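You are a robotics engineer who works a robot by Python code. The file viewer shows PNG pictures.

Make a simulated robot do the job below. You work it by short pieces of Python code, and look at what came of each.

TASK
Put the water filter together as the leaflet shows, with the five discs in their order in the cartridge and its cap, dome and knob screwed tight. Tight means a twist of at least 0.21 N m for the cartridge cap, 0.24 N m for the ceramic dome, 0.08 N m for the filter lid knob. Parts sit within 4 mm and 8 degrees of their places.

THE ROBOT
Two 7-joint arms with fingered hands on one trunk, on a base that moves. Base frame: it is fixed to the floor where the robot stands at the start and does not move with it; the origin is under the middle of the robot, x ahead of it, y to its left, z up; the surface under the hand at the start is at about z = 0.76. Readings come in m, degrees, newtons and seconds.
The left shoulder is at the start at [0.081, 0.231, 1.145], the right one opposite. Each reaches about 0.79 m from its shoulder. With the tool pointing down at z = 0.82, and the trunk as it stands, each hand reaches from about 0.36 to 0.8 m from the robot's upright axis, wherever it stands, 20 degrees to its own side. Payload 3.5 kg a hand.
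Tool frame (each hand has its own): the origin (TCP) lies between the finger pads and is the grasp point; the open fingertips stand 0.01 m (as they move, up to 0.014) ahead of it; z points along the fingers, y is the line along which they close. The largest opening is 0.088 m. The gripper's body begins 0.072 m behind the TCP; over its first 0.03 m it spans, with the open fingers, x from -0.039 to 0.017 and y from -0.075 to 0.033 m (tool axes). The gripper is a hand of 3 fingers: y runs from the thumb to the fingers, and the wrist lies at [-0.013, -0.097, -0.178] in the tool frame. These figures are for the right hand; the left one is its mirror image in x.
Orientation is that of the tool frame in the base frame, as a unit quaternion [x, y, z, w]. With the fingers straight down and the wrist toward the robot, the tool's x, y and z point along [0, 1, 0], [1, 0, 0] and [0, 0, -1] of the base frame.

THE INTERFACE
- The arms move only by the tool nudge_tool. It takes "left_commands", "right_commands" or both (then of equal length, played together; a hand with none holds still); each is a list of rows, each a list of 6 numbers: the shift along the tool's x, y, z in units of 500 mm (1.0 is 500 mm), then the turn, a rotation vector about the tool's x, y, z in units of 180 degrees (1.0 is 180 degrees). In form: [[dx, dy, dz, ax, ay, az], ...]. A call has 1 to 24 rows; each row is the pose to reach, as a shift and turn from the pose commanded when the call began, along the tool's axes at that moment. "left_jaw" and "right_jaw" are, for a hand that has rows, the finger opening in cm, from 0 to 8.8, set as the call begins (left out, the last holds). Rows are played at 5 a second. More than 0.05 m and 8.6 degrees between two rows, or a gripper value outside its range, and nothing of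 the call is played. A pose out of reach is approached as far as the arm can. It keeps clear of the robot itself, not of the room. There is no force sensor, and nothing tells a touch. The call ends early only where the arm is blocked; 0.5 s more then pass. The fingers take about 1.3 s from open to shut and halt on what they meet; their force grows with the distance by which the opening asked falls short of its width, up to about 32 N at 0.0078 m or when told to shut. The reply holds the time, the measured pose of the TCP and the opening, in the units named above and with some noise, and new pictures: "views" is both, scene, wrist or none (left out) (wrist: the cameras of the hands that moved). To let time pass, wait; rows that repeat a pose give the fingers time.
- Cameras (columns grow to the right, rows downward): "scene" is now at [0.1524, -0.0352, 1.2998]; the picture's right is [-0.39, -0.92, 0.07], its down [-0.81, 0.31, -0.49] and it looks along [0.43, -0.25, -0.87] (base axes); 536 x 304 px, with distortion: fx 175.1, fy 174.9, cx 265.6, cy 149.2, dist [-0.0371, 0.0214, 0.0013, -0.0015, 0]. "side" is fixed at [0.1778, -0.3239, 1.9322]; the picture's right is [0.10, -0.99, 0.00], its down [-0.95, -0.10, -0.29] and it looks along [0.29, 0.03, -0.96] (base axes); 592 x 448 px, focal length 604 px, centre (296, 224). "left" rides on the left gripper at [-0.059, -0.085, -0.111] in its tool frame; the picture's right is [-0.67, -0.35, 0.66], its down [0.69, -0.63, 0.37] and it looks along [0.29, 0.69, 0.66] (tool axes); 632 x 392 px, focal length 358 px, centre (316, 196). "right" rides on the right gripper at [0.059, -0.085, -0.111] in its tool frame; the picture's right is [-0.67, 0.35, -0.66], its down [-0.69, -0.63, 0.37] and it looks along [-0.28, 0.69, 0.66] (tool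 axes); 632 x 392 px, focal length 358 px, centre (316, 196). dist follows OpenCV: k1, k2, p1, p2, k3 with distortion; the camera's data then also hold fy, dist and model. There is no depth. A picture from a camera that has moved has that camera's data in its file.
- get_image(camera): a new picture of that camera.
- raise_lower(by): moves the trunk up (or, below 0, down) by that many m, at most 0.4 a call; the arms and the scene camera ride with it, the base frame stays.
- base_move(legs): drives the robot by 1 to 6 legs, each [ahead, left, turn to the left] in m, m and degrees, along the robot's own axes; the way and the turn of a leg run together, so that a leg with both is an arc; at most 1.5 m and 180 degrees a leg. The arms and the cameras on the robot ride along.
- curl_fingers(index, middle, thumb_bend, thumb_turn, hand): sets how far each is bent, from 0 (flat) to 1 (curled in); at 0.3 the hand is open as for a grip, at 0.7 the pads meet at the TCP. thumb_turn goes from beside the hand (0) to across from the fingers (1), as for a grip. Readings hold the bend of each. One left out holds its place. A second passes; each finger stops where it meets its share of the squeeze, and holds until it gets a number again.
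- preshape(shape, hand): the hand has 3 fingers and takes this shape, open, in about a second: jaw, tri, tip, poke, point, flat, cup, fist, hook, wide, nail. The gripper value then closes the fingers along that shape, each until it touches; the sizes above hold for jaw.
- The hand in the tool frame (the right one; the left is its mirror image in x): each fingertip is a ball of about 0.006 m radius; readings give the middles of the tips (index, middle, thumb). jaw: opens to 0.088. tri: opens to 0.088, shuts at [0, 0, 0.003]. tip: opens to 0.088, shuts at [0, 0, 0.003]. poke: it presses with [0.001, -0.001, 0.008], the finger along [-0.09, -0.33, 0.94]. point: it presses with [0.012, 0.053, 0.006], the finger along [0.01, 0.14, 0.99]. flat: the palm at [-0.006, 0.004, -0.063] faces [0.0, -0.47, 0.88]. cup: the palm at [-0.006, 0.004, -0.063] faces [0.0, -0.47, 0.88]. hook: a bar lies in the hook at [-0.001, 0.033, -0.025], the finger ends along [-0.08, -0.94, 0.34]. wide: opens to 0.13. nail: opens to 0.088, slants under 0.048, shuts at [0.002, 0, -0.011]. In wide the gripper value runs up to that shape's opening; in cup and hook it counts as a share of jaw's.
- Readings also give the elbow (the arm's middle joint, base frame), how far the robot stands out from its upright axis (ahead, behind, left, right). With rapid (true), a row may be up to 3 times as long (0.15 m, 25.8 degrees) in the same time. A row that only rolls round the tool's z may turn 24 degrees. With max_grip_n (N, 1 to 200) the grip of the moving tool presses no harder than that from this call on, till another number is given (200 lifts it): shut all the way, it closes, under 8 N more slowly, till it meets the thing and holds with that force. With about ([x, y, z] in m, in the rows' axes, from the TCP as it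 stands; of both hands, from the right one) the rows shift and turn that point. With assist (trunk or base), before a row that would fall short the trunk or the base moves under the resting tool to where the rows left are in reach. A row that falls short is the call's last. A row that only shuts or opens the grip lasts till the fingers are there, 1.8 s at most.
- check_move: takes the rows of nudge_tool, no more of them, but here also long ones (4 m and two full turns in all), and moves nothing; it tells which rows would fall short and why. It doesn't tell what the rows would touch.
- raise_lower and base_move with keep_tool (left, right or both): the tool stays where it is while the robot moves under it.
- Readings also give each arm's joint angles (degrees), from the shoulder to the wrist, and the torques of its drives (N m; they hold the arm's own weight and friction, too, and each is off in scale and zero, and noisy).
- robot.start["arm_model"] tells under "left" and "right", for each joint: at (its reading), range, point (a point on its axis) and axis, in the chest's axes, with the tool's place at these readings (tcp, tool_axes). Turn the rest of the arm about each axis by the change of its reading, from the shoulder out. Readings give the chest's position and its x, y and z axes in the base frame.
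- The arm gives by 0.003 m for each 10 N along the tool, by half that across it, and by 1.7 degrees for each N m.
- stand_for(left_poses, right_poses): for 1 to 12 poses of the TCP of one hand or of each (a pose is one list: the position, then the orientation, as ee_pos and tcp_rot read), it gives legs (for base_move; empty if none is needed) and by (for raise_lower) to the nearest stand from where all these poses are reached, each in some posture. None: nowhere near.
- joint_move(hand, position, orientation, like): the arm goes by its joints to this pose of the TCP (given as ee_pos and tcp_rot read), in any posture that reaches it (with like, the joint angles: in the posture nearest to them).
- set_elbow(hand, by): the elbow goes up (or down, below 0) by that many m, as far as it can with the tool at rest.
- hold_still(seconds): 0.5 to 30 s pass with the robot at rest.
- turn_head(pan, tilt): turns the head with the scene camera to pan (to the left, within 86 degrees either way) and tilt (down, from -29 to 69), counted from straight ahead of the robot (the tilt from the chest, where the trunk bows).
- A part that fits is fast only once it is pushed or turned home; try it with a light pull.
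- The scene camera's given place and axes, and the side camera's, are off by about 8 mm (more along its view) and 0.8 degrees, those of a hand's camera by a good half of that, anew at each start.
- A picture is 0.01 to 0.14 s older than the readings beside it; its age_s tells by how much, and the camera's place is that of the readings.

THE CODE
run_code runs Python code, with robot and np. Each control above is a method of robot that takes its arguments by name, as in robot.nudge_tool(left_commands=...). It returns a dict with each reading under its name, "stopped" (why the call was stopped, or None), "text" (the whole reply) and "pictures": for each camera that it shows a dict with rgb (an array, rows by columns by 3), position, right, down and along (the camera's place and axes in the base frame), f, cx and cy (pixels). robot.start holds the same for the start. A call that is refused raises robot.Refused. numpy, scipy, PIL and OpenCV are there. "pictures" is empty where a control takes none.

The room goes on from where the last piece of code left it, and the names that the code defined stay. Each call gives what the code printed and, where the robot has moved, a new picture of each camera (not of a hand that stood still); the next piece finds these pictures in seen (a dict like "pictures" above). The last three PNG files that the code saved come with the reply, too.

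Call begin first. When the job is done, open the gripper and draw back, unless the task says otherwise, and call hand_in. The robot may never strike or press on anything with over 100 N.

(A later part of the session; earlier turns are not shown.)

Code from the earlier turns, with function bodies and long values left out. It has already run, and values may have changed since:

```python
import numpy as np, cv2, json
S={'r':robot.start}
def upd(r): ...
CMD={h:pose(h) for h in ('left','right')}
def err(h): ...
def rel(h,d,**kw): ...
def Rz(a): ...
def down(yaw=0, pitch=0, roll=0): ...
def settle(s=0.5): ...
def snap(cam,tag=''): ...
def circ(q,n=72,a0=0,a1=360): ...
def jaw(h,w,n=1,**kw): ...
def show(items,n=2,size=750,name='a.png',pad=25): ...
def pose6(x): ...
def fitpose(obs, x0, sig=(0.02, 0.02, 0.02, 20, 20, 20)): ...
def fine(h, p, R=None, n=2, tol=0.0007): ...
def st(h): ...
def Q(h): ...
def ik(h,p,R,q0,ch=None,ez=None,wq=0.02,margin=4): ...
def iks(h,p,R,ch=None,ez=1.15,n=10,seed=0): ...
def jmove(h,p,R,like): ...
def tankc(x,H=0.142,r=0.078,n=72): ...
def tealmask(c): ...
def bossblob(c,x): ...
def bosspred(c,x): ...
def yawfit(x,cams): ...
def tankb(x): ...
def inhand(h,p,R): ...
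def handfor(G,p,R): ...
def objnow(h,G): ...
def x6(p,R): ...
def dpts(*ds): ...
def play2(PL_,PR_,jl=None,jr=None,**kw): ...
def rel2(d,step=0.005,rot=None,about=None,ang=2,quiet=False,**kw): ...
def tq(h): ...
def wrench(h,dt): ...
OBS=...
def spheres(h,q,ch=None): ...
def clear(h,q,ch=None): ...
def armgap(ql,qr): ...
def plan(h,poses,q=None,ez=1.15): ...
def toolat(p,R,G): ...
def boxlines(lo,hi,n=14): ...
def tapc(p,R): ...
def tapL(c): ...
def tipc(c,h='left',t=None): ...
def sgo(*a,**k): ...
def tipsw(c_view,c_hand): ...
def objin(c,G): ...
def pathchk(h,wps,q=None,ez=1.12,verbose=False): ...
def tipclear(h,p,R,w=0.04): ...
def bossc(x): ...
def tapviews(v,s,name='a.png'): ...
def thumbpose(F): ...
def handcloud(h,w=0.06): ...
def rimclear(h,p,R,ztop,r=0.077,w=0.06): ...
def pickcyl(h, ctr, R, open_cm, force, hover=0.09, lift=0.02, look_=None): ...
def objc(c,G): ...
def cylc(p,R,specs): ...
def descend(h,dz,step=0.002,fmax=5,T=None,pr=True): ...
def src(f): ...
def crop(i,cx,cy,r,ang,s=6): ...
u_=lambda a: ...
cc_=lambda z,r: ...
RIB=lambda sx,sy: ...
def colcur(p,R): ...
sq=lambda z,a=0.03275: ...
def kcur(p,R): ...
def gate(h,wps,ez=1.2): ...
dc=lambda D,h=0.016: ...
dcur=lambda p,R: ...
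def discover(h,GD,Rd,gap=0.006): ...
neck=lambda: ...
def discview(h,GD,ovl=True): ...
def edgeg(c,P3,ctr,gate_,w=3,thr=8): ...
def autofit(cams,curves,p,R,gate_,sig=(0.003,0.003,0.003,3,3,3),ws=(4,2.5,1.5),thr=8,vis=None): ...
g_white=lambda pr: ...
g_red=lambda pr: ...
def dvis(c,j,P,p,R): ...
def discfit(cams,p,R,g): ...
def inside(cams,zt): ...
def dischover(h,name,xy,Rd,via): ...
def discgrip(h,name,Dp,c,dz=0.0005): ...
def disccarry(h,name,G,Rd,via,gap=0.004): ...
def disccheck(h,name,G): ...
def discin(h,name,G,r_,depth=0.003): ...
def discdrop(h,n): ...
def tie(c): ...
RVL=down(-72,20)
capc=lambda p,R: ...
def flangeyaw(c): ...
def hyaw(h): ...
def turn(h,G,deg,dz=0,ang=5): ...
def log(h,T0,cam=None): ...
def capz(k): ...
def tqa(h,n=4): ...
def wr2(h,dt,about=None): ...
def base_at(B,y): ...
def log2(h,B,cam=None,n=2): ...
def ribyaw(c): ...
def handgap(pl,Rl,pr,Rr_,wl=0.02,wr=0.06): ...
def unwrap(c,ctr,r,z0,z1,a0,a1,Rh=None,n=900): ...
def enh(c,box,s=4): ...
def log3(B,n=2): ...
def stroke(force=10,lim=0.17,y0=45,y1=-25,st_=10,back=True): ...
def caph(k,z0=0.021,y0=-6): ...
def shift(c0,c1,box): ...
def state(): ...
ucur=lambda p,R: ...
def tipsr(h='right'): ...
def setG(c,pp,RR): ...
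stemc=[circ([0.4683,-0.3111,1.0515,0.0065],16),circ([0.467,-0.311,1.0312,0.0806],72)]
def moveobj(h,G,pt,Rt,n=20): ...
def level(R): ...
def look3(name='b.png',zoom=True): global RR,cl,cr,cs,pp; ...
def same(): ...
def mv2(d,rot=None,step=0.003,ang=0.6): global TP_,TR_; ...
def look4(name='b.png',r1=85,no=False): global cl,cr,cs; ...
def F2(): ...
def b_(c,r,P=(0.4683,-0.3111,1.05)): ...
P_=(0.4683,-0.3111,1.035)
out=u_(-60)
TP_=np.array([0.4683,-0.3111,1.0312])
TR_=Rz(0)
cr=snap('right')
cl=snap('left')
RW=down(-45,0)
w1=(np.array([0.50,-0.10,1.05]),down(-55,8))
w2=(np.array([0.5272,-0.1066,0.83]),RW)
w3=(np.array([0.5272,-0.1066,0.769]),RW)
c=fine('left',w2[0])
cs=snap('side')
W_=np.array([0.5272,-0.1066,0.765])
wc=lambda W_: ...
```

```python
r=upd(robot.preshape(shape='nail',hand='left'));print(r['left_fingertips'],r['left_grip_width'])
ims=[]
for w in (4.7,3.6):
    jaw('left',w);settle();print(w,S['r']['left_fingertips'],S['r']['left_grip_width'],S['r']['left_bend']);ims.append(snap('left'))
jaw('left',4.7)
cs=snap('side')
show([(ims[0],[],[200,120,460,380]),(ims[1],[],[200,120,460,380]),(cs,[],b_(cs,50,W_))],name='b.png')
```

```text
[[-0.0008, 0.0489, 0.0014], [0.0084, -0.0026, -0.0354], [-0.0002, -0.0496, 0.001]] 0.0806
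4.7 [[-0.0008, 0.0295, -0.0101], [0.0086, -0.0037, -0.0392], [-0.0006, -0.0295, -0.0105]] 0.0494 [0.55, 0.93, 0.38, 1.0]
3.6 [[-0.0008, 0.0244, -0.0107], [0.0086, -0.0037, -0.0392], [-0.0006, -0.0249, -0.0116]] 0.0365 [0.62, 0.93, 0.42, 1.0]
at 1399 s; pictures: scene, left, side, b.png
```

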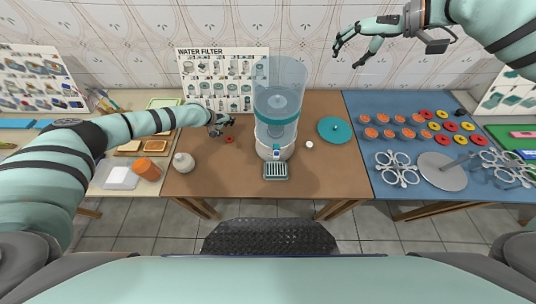

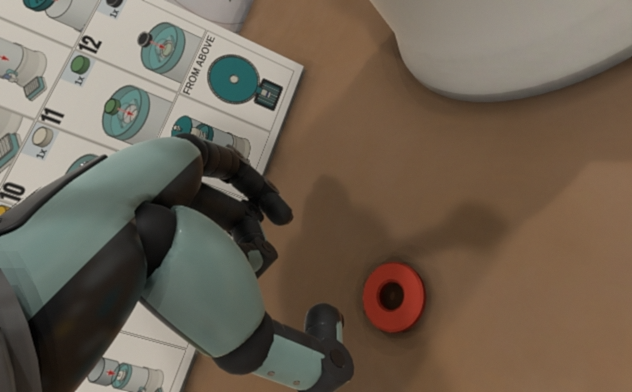

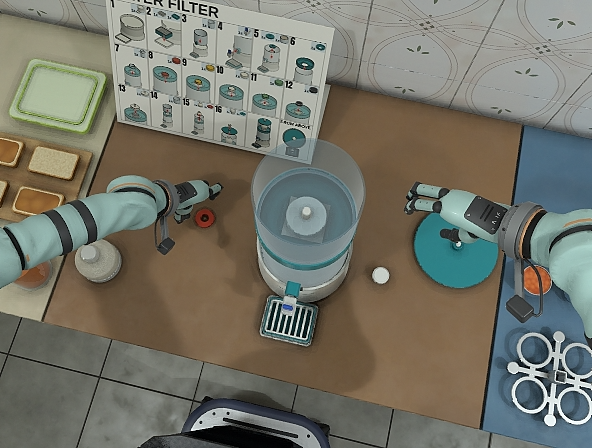

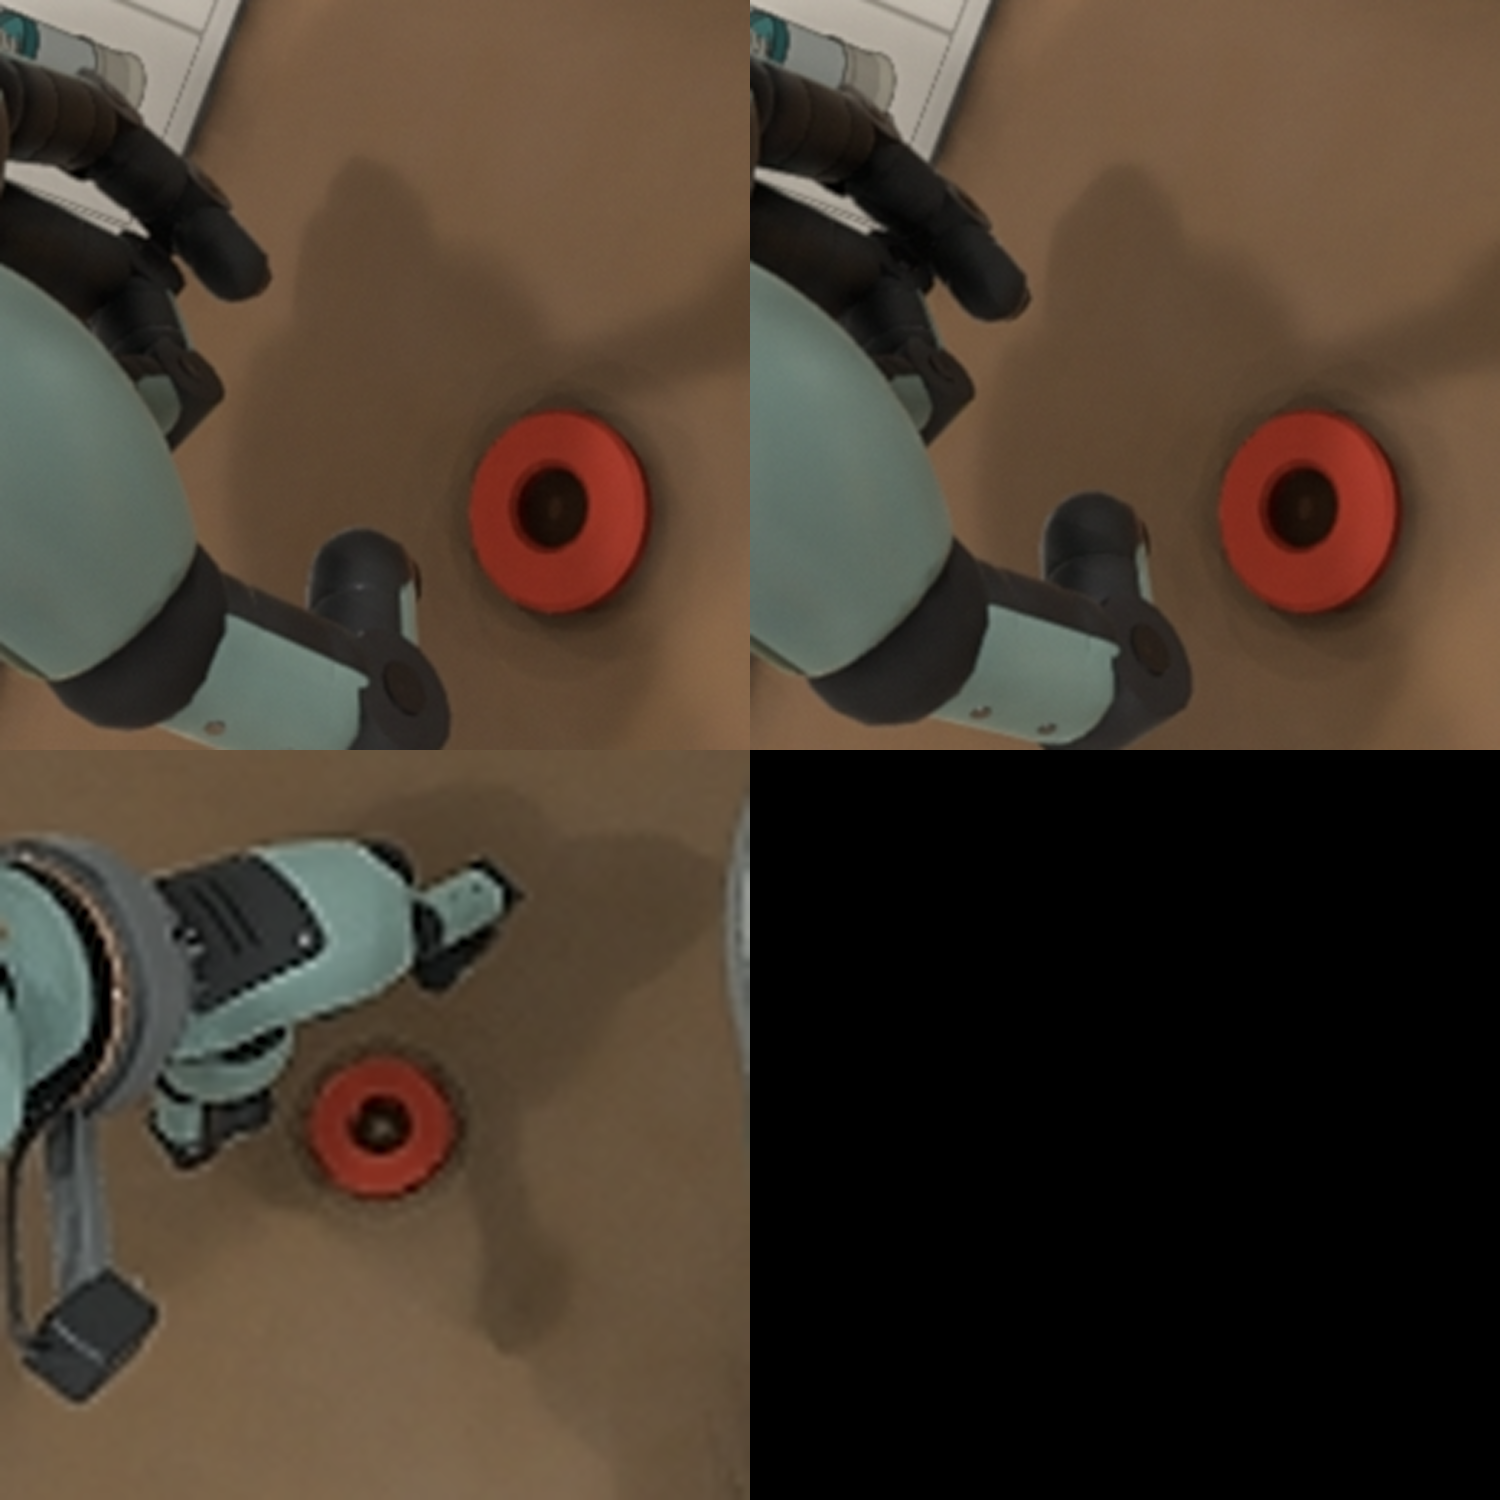

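```python
W_=np.array([0.5277,-0.1066,0.764])
tgt=W_-RW.apply([-0.0006,0,0]);tgt[2]=0.775
d=tgt-c['tool'][0]
rel('left',d,step=0.012);c=fine('left',tgt)
show([(c,wc(W_),[230,120,450,340])],name='c.png')
T=tq('left');print(descend('left',0.008,step=0.004,fmax=3,T=T))
c=snap('left');print(c['tool'][0],c['tips'])
show([(c,wc(W_),[200,130,420,350]),(snap('side'),wc(W_),b_(cs,50,W_))],name='b.png')
```

```text
left p [ 0.5283 -0.1062  0.7739] err [-1.6  0.8  3.5] [ 0.4  0.  -0.2] w 0.046 elb [0.27 0.11 1.11]
fine left [ 0.5285 -0.1066  0.7746] [ 0.3 -0.4 -0.4]
0.7676 [-1.4  1.   3.4] [-3.2  2.2  3.1]
True
[ 0.5279 -0.1063  0.7705] [[0.0004, 0.0289, -0.0112], [0.0086, -0.0037, -0.0392], [0.0009, -0.0297, -0.0111]]
at 1403 s; pictures: scene, left, side, c.png, b.png
```

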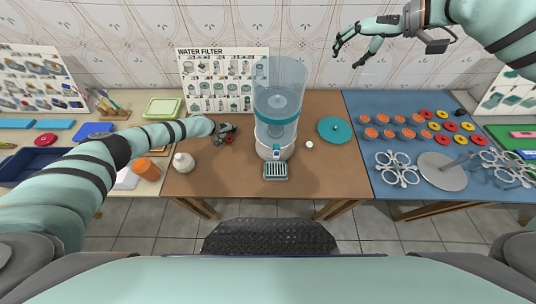

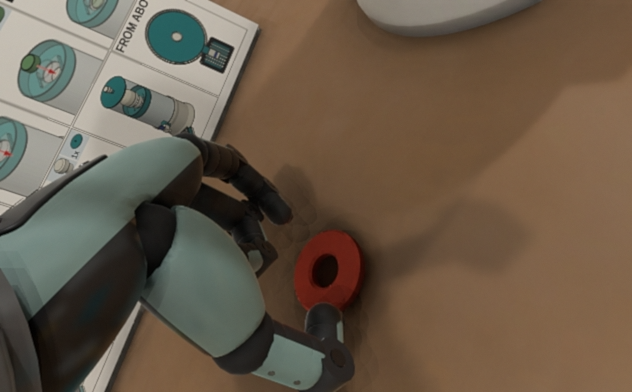

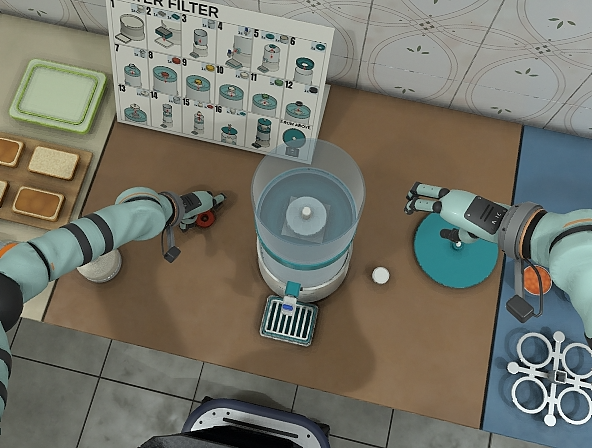

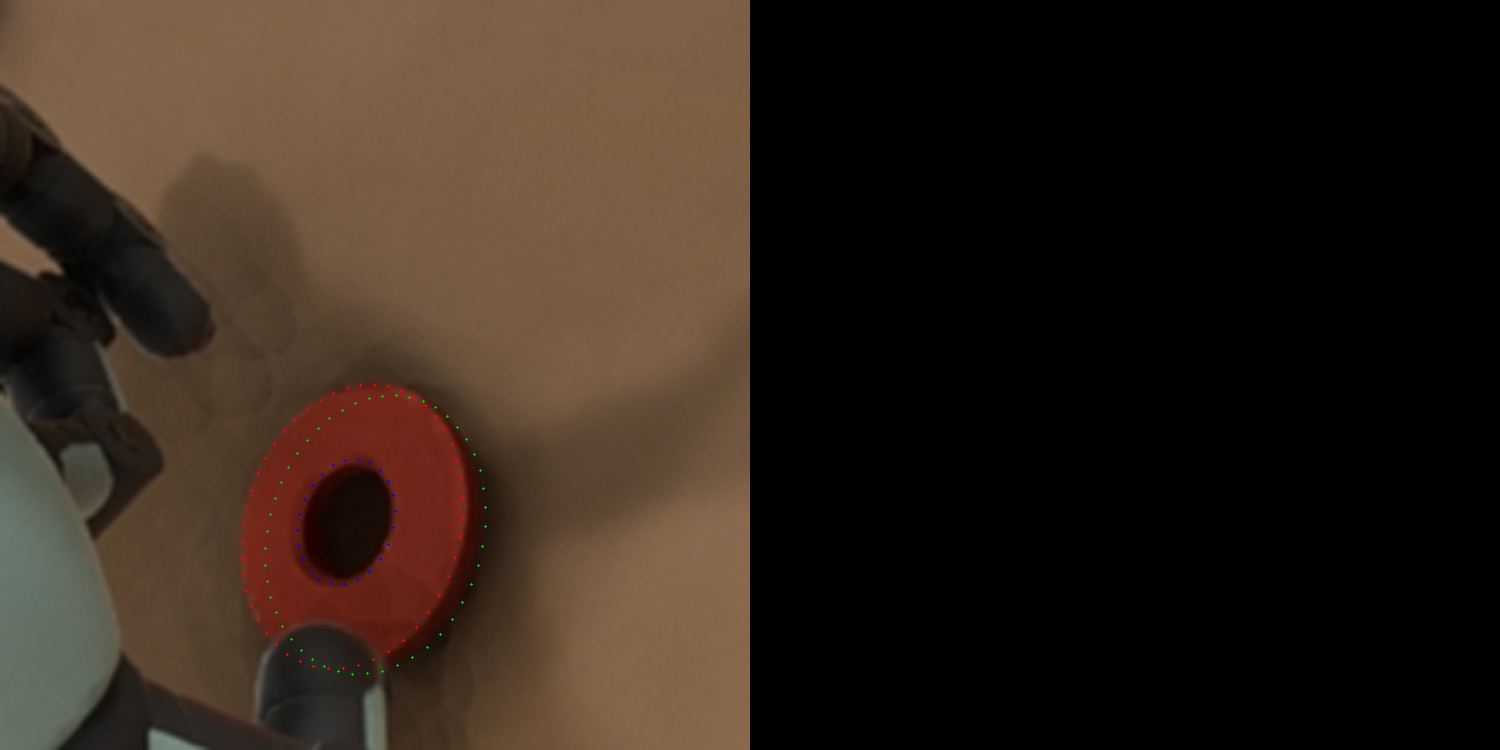

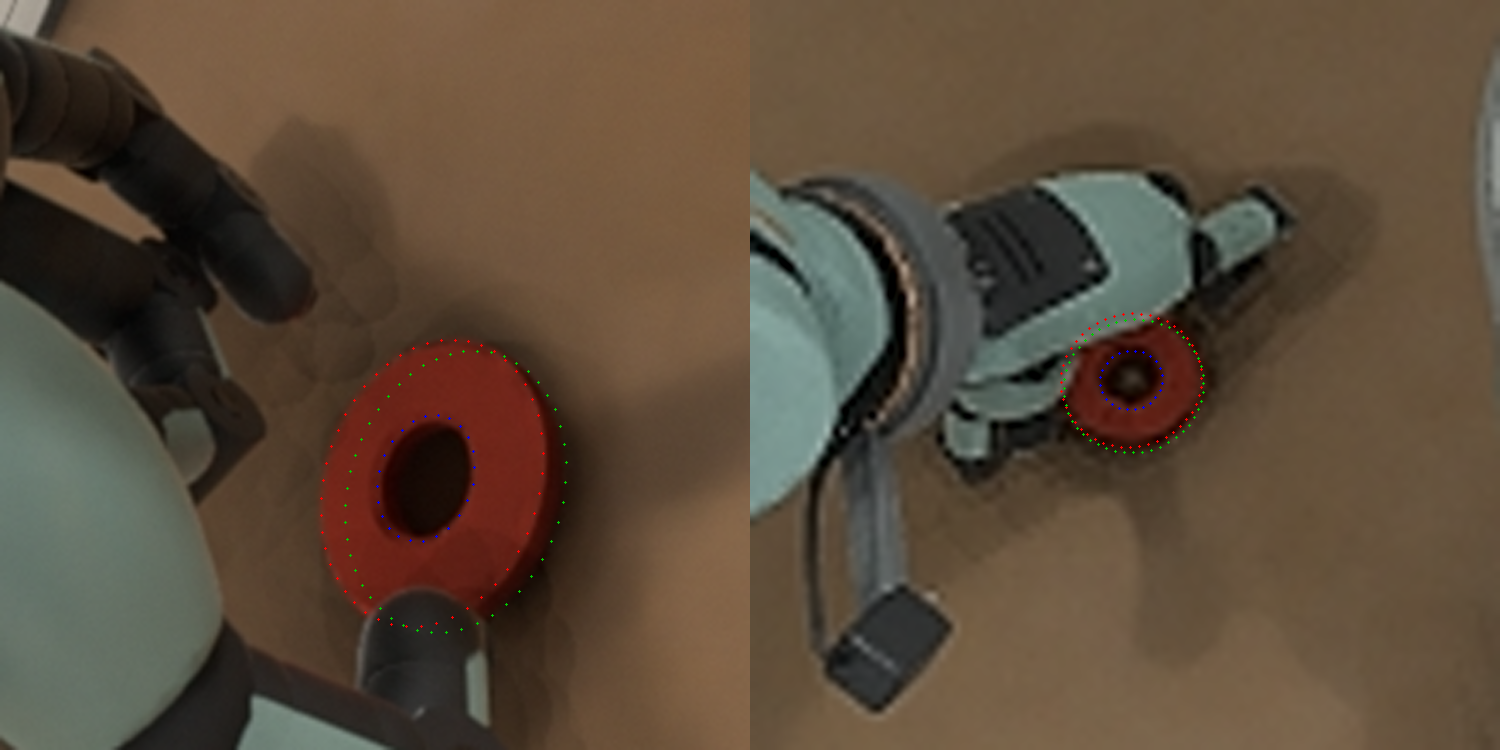

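```python
T=tq('left')
for i in range(9):
    rel('left',[0,0,-0.002],quiet=True);w=wrench('left',tq('left')-T)[:3];e=err('left')[0]
    print(round(CMD['left'][0][2],4),e.round(1),w.round(1),S['r']['left_fingertips'][::2])
    if e[2]>5.5 or (w[2]>4 and e[2]>4.3): break
settle();c=snap('left');print(c['tool'][0],c['tips'])
show([(c,wc(W_),[180,130,400,350]),(c,[],[180,130,400,350])],name='b.png')
```

```text
0.7656 [-1.9  1.1  3.1] [ 3.2 -0.9 -2.8] [[0.0004, 0.0289, -0.0112], [0.0009, -0.0297, -0.0111]]
0.7636 [-1.2  1.3  3.5] [ 1.9 -0.4 -1.9] [[0.0004, 0.0289, -0.0112], [0.0009, -0.0297, -0.0111]]
0.7616 [-1.4  1.3  5. ] [ 3.9 -1.3 -3.2] [[0.0004, 0.0289, -0.0112], [0.0009, -0.0297, -0.0111]]
0.7596 [-0.6  2.2  3.9] [ 3.3 -0.7 -2.1] [[0.0004, 0.0289, -0.0112], [0.0009, -0.0297, -0.0111]]
0.7576 [-0.5  0.7  3.4] [ 2.3 -1.5 -1.5] [[0.0004, 0.0289, -0.0112], [0.0009, -0.0297, -0.0111]]
0.7556 [-1.3  0.7  3.9] [ 2.3 -0.9 -3.4] [[0.0004, 0.0289, -0.0112], [0.0009, -0.0297, -0.0111]]
0.7536 [-1.4  0.1  3.2] [ 4.  -1.4 -3.9] [[0.0004, 0.0289, -0.0112], [0.0009, -0.0297, -0.0111]]
0.7516 [-1.5  0.   4.7] [ 3.2 -1.5 -0.7] [[0.0004, 0.0289, -0.0112], [0.0009, -0.0297, -0.0111]]
0.7496 [-1.9 -0.1  6.5] [ 2.9 -0.3  2.1] [[0.0004, 0.0289, -0.0112], [0.0009, -0.0297, -0.0111]]
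[ 0.5287 -0.1063  0.7555] [[0.0004, 0.0289, -0.0112], [0.0086, -0.0037, -0.0392], [0.0009, -0.0297, -0.0111]]
at 1409 s; pictures: scene, left, side, b.png
```

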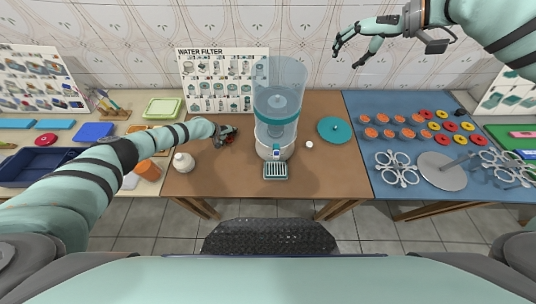

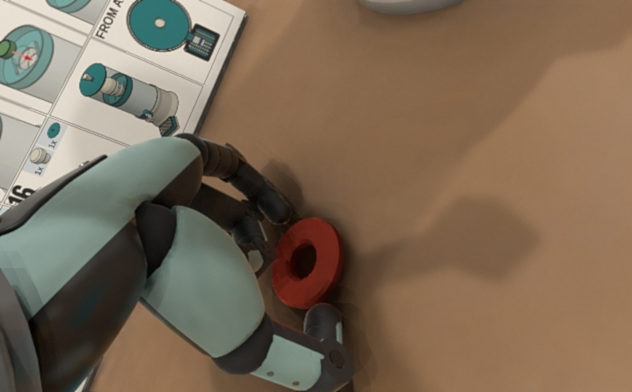

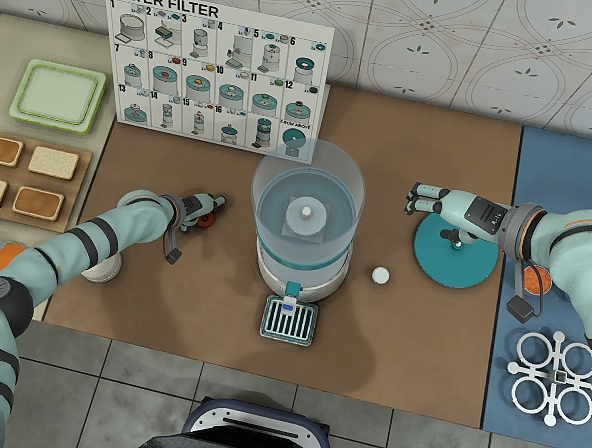

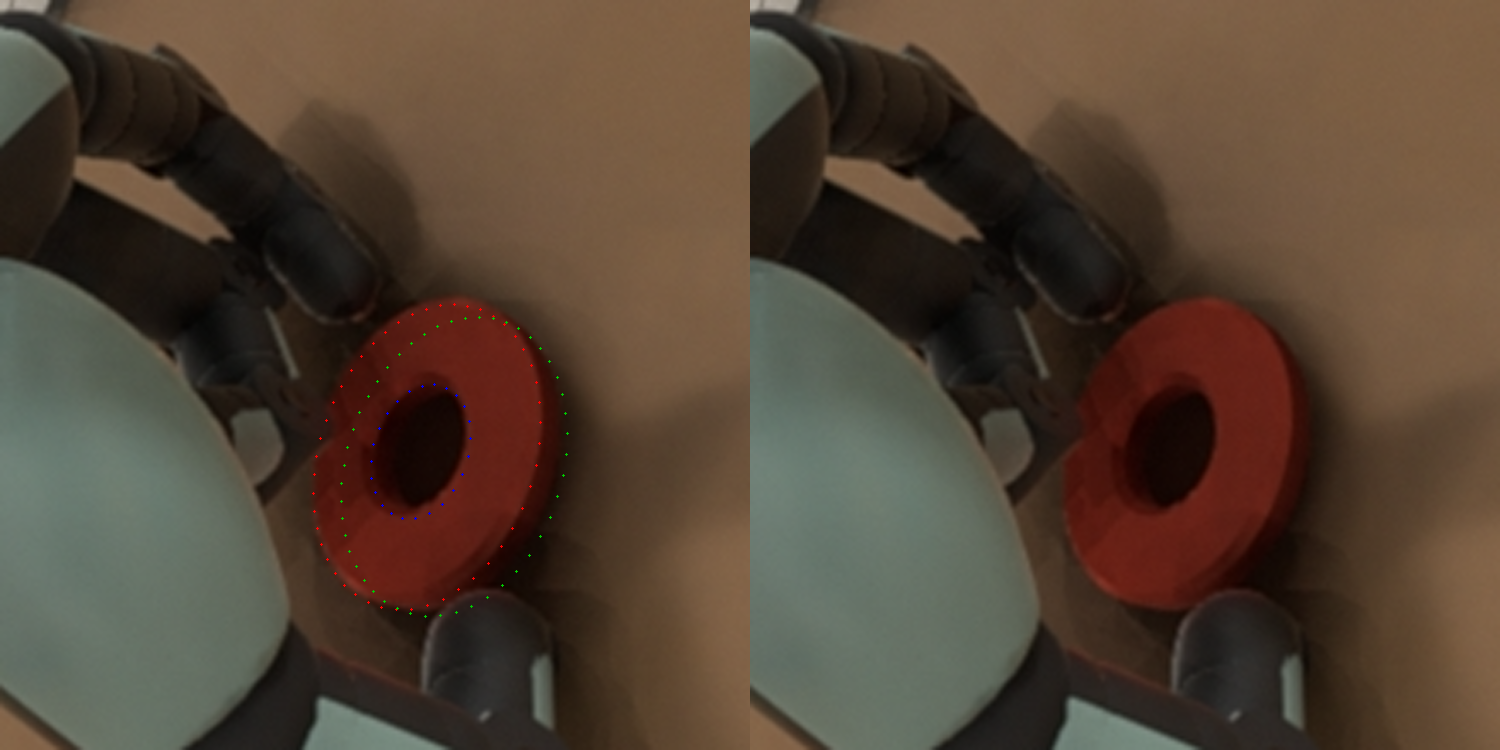

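```python
jaw('left',0,max_grip_n=5);settle();c0=snap('left');print(c0['tips'],S['r']['left_grip_width'])
rel('left',[0,0,0.016],step=0.008);settle(1);c1=snap('left');print(c1['tips'],S['r']['left_grip_width'])
settle(2);c2=snap('left');print(c2['tips'],S['r']['left_grip_width'])
bx=[220,170,390,340]
show([(c0,[],bx),(c1,[],bx),(c2,[],bx),(snap('side'),[],b_(cs,35,W_))],name='b.png')
```

```text
[[-0.001, 0.0227, -0.0121], [0.0081, -0.0029, -0.042], [-0.0008, -0.024, -0.0117]] 0.0345
left p [ 0.5294 -0.1058  0.7701] err [-0.3  1.4  4.5] [ 0.4 -0.1 -0.2] w 0.0315 elb [0.27 0.11 1.11]
[[-0.0021, 0.022, -0.0108], [0.0065, -0.0024, -0.0475], [-0.0018, -0.0233, -0.012]] 0.0315
[[-0.0021, 0.022, -0.0108], [0.0065, -0.0024, -0.0475], [-0.0018, -0.0233, -0.012]] 0.0315
at 1414 s; pictures: scene, left, side, b.png
```

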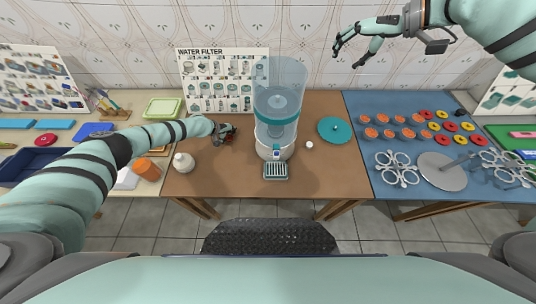

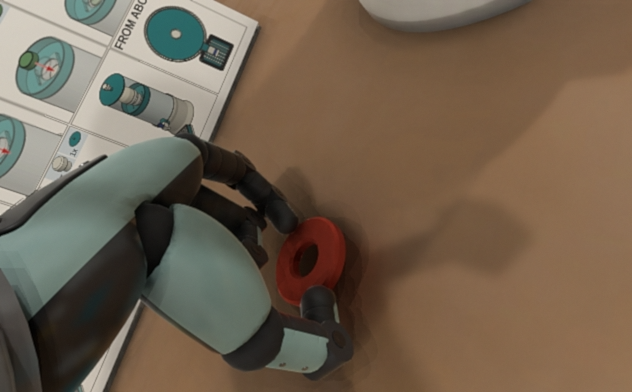

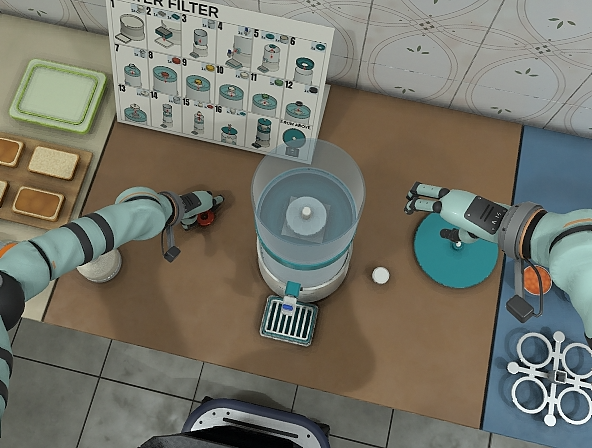

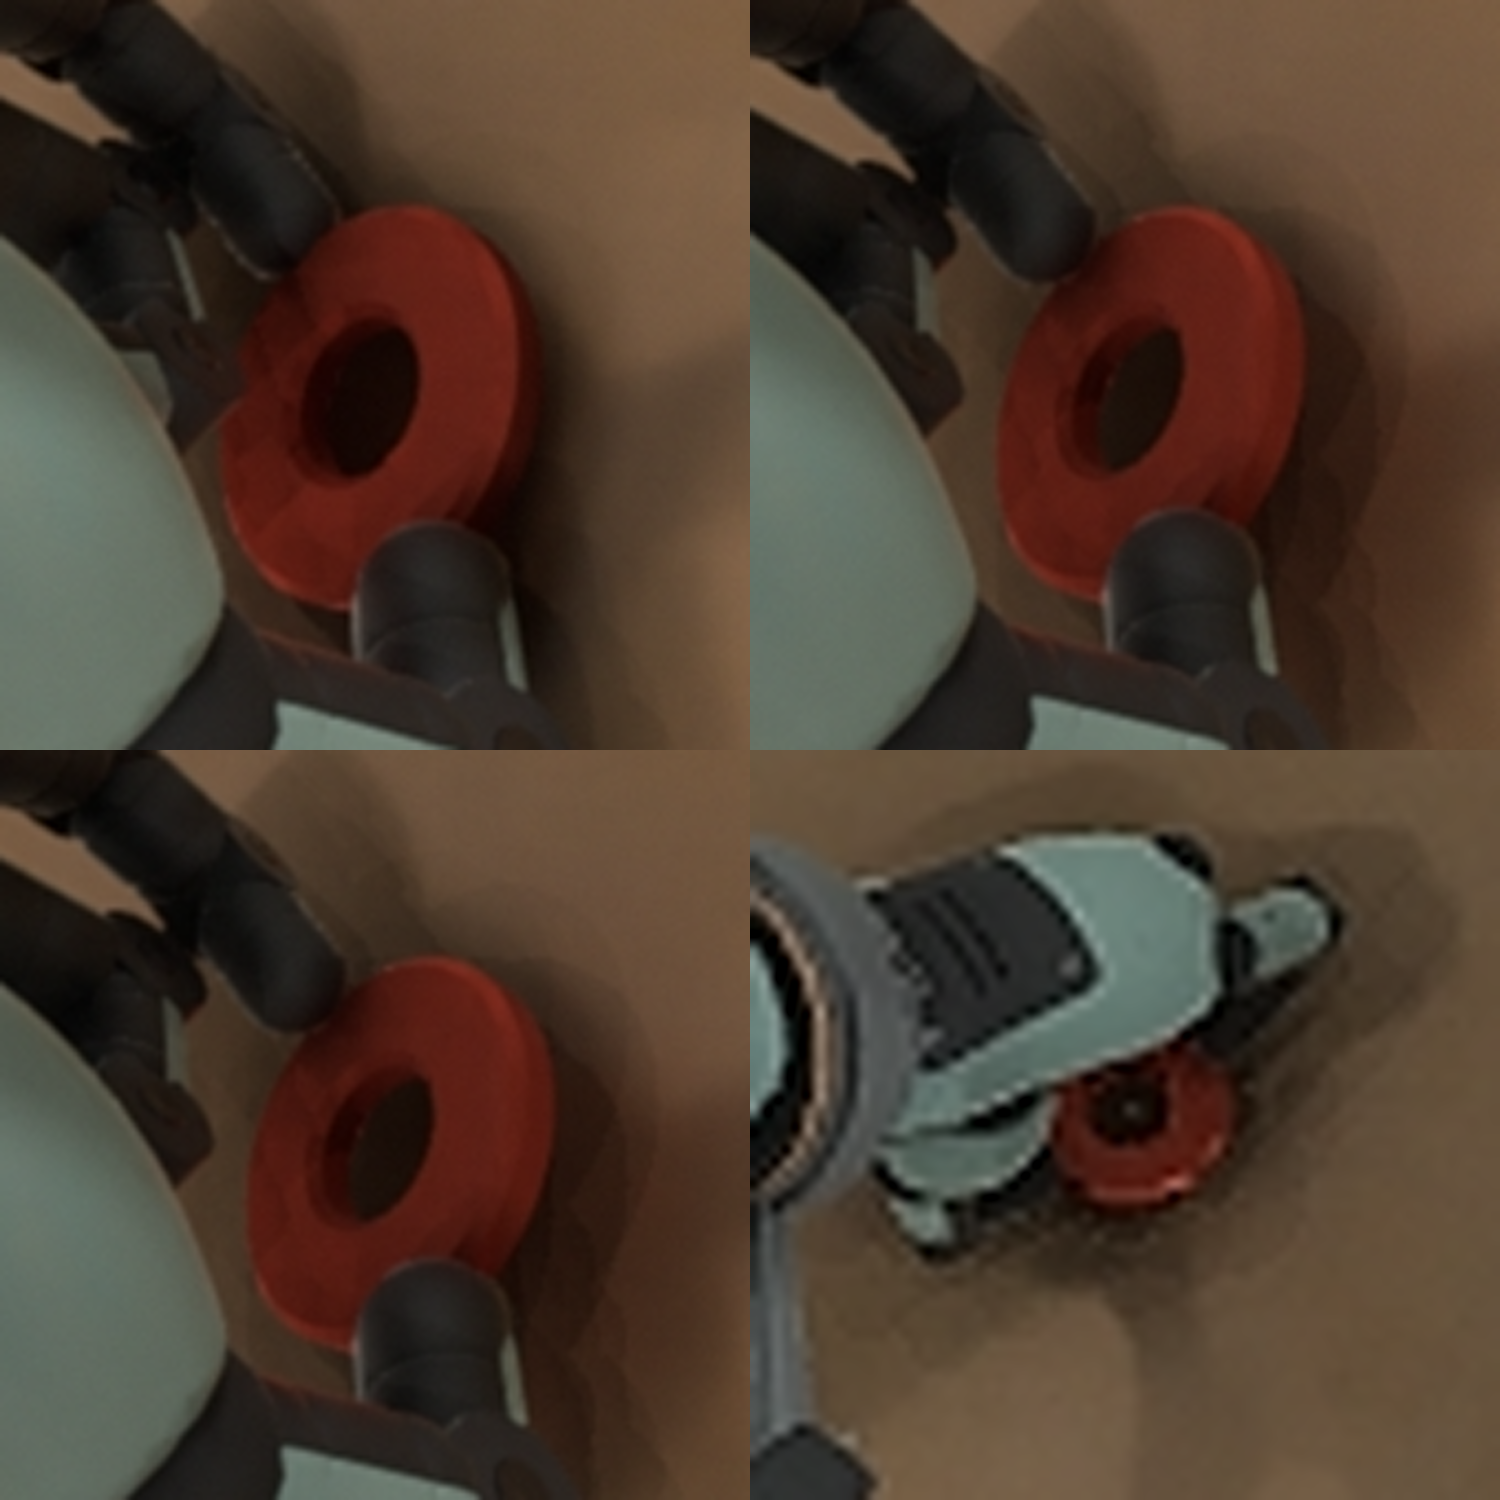

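```python
WL={'top':circ([0,0,0,0.0186],360),'bot':circ([0,0,-0.004,0.0186],360),'hole':circ([0,0,0,0.0083],360),'holeb':circ([0,0,-0.004,0.0078],360)}
wcur=lambda p,R:[p+R.apply(v[::10]) for v in WL.values()]
obs=[(WL['top'],[(248,1190),(275,1085),(345,995),(430,958),(518,1100),(500,1200),(275,1300),(330,1342),(1052,1120),(1232,1110),(1200,1175),(1135,1200)]),
(WL['bot'],[(555,1110),(532,1220)]),(WL['hole'],[(305,1170),(340,1090),(410,1066),(437,1110),(412,1188),(350,1222)]),(WL['holeb'],[(352,1180),(375,1115)])]
x,res=fitpose(obs,np.r_[c2['tool'][0]+[0,0,0.009],0,0,0],sig=(.003,.003,.003,20,20,1));print(x,res)
pw,Rw=pose6(x);GW=setG(c2,pw,Rw);print(GW[0],GW[1].apply([0,0,1]))
settle(4);c3=snap('left');print(c3['tips']);cs=snap('side')
show([(c2,wcur(pw,Rw),bx),(c3,wcur(*objc(c3,GW)),bx),(cs,wcur(pw,Rw),b_(cs,35,W_))],name='b.png')
```

```text
[ 0.5287 -0.1071  0.7771  1.5663  4.0825  0.0019] [-0.2 -0.2  0.5 -0.2  0.8 -0.   0.6 -0.6  2.3 -0.4 -0.4 -0.1 -0.9 -1.  -2.6 -0.6  1.   0.1  0.8  1.1  0.6  1.5]
[-0.0018  0.0009 -0.0074] [ 0.0339  0.0686 -0.9971]
[[-0.0021, 0.022, -0.0108], [0.0065, -0.0024, -0.0475], [-0.0018, -0.0233, -0.012]]
at 1418 s; pictures: scene, side, b.png
```

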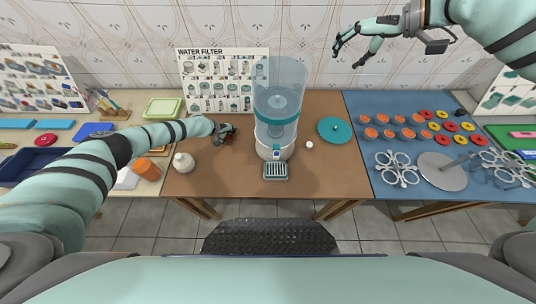

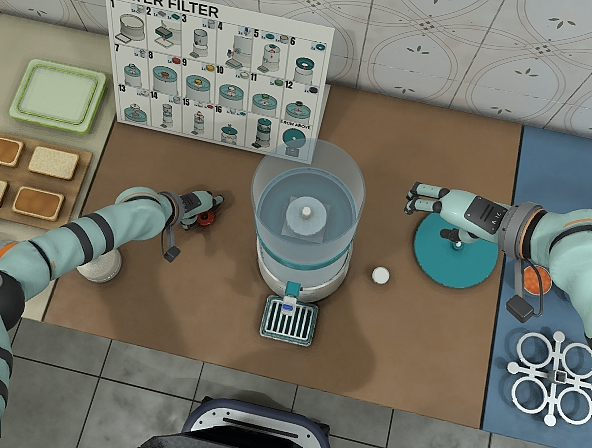

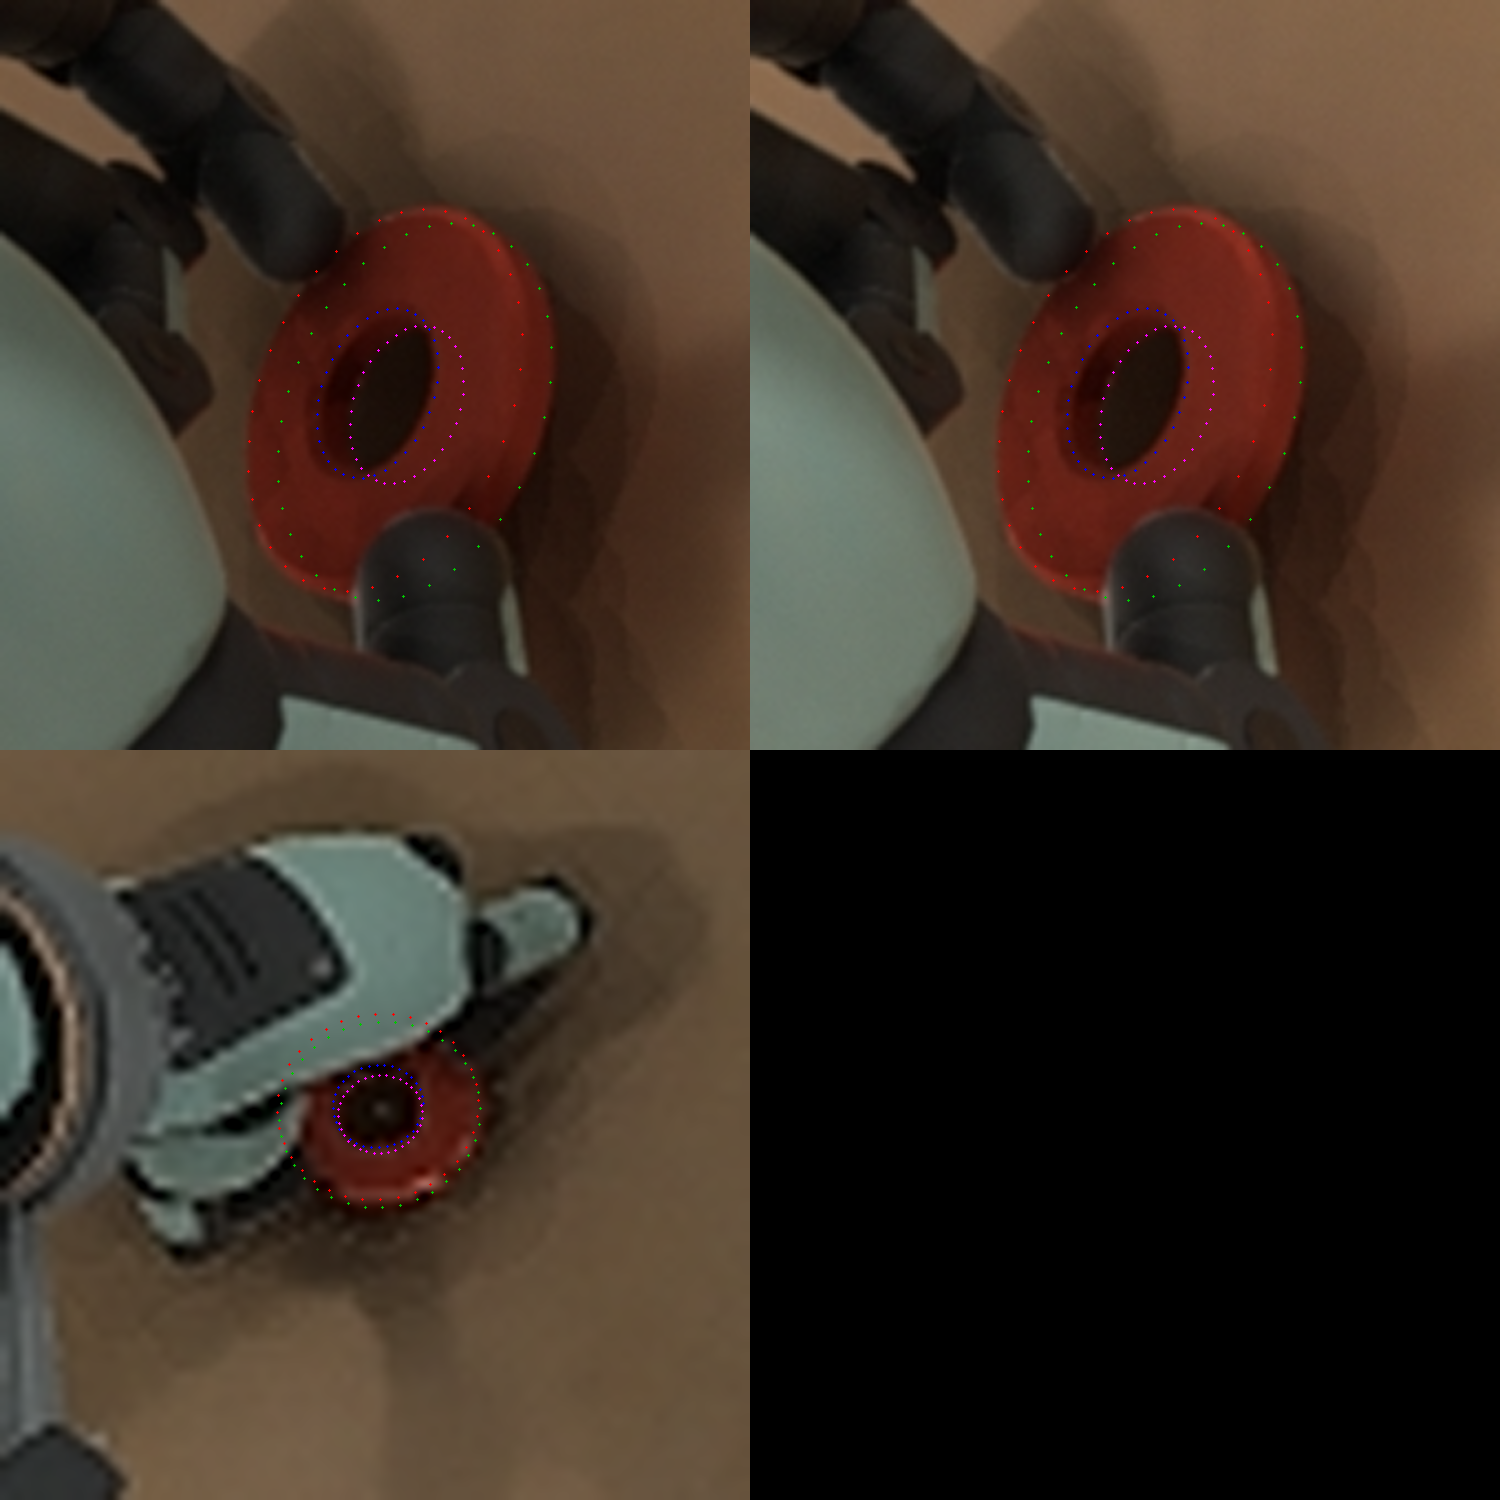

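```python
RP=down(-50,-4.5,1)
ST=np.array([0.4683,-0.3111,1.0515])
def tcp_for(G,pt,R): return np.array(pt)-R.apply(G[0])
pA=tcp_for(GW,ST+[0,0,0.02],RP)
print([round(rimclear('left',pA+[0,0,dz],RP,1.139,r=0.078,w=0.06)*1000,1) for dz in (0.06,0.04,0.02,0,-0.02,-0.03,-0.036)])
w1=(np.array([0.52,-0.11,0.95]),RW);w2=(np.array([0.49,-0.14,1.175]),RP);w3=(np.r_[pA[:2],1.175],RP);w4=(pA,RP)
OBS['filter'][3]=1.04
pathchk('left',[w1,w2,w3,w4,(pA-[0,0,0.035],RP)],ez=1.22);gate('left',[w1,w2,w3,w4],ez=1.22)
print('gap to right',handgap(*w3,*CMD['right'],wl=0.06,wr=0.045))
rel('left',[0,0,0.024],step=0.008,quiet=True)
sgo('left',*w1,step=0.02);sgo('left',*w2,step=0.02);print(S['r']['left_grip_width'])
c=snap('left');show([(c,wcur(*objc(c,GW)),bx)],name='b.png')
```

```text
[np.float64(24.4), np.float64(19.9), np.float64(19.9), np.float64(19.9), np.float64(12.1), np.float64(5.5), np.float64(1.9)]
left max err 0.0 j4 65 97 min clear (0.04, 'filter', 16) end [ 79.  31. -69.  85.  86. -73.  49.]
left gate err 0.0 j4 65 97 end [ 79.  30. -61.  86.  88. -82.  50.]
gap to right 0.0829
left p [ 0.5177 -0.109   0.9534] err [-2.3  1.   3.4] [ 0.4  0.  -0.2] w 0.031 elb [0.28 0.17 1.23]
left p [ 0.488  -0.1403  1.178 ] err [-2.  -0.3  3. ] [ 0.2  0.1 -0.2] w 0.031 elb [0.27 0.16 1.34]
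0.031
at 1426 s; pictures: scene, left, side, b.png
```

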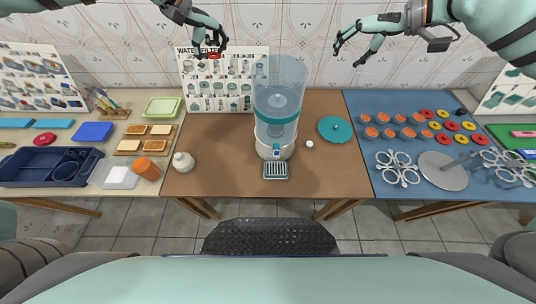

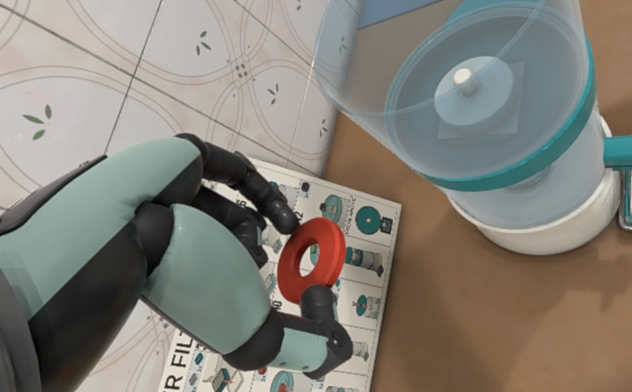

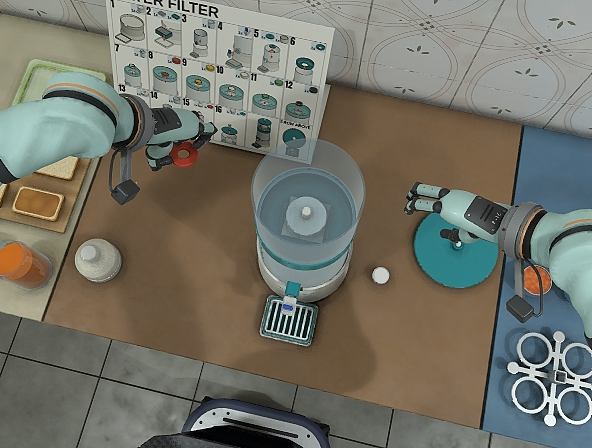

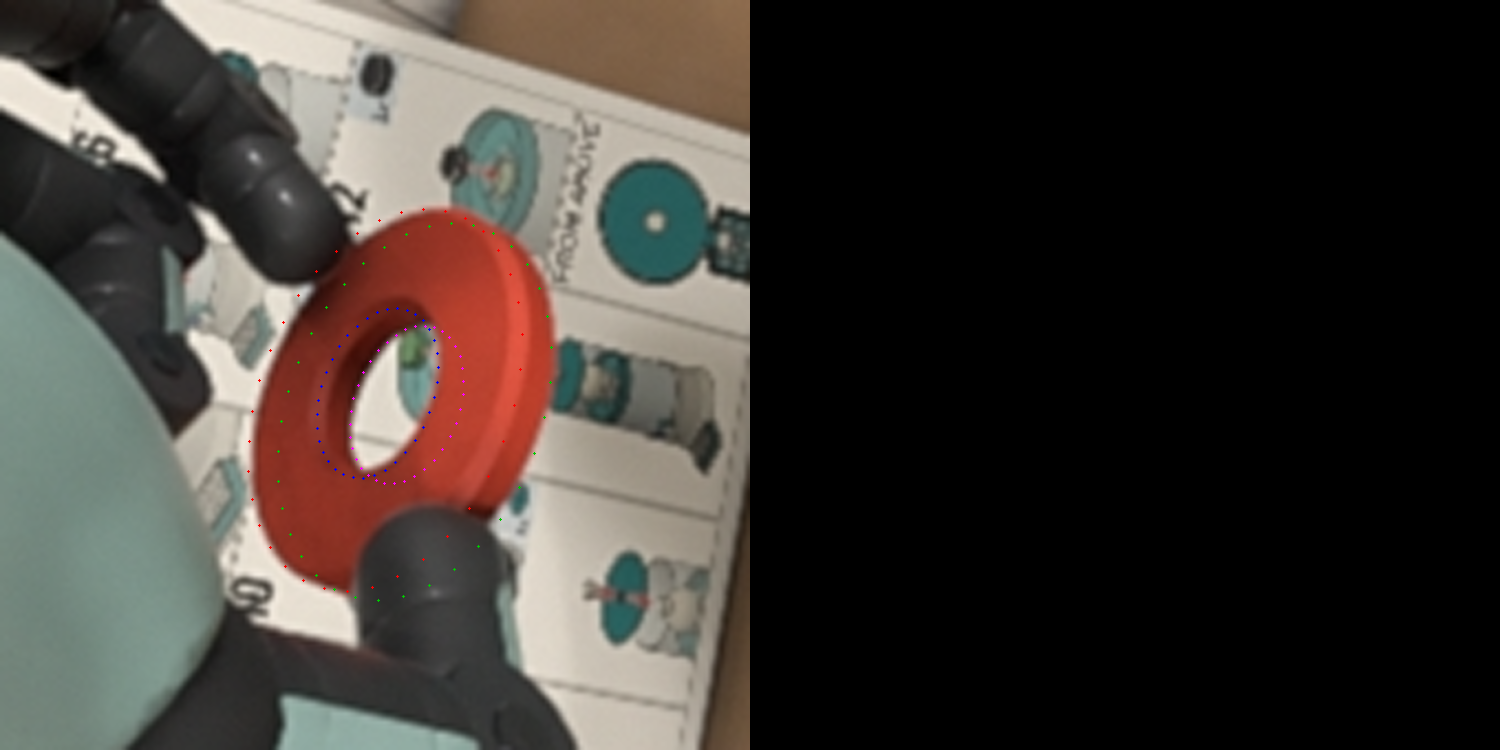

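```python
RP=down(-52,-5.5,2)
pA=tcp_for(GW,ST+[0,0,0.02],RP)
print([round(float(rimclear('left',pA+[0,0,dz],RP,1.139,r=0.078,w=0.06))*1000,1) for dz in (0.06,0.04,0.02,0,-0.02,-0.03,-0.036)])
sgo('left',np.r_[pA[:2],1.175],RP,step=0.02,cmin=0);c=fine('left',np.r_[pA[:2],1.175])
rel('left',[0,0,pA[2]-1.175],step=0.012);c=fine('left',pA)
cs=snap('side');cr=snap('right');pw,Rw=objc(c,GW);print(pw,Rw.apply([0,0,1]))
stc=[circ([*ST,0.0065],24),circ([ST[0],ST[1],1.034,0.0065],24)]
show([(c,wcur(pw,Rw)+stc,bx),(cs,wcur(pw,Rw)+stc,b_(cs,35,ST)),(cr,wcur(pw,Rw)+stc,b_(cr,50,ST)),(cs,[],b_(cs,100,ST))],name='b.png')
```

```text
[23.9, 19.6, 19.6, 19.6, 14.5, 8.0, 4.5]
left p [ 0.4669 -0.3106  1.1788] err [-2.1 -2.   3.8] [ 0.3 -0.  -0.2] w 0.031 elb [0.31 0.02 1.36]
fine left [ 0.4696 -0.3076  1.1758] [0.6 1.  0.8]
left p [ 0.4681 -0.3062  1.0638] err [-2.2  0.8  2.3] [ 0.3  0.1 -0.3] w 0.0308 elb [0.32 0.02 1.31]
fine left [ 0.469  -0.309   1.0653] [ 0.  -0.4  1. ]
[ 0.4683 -0.3115  1.0725] [ 0.0988 -0.1348  0.9859]
at 1437 s; pictures: scene, left, side, b.png
```

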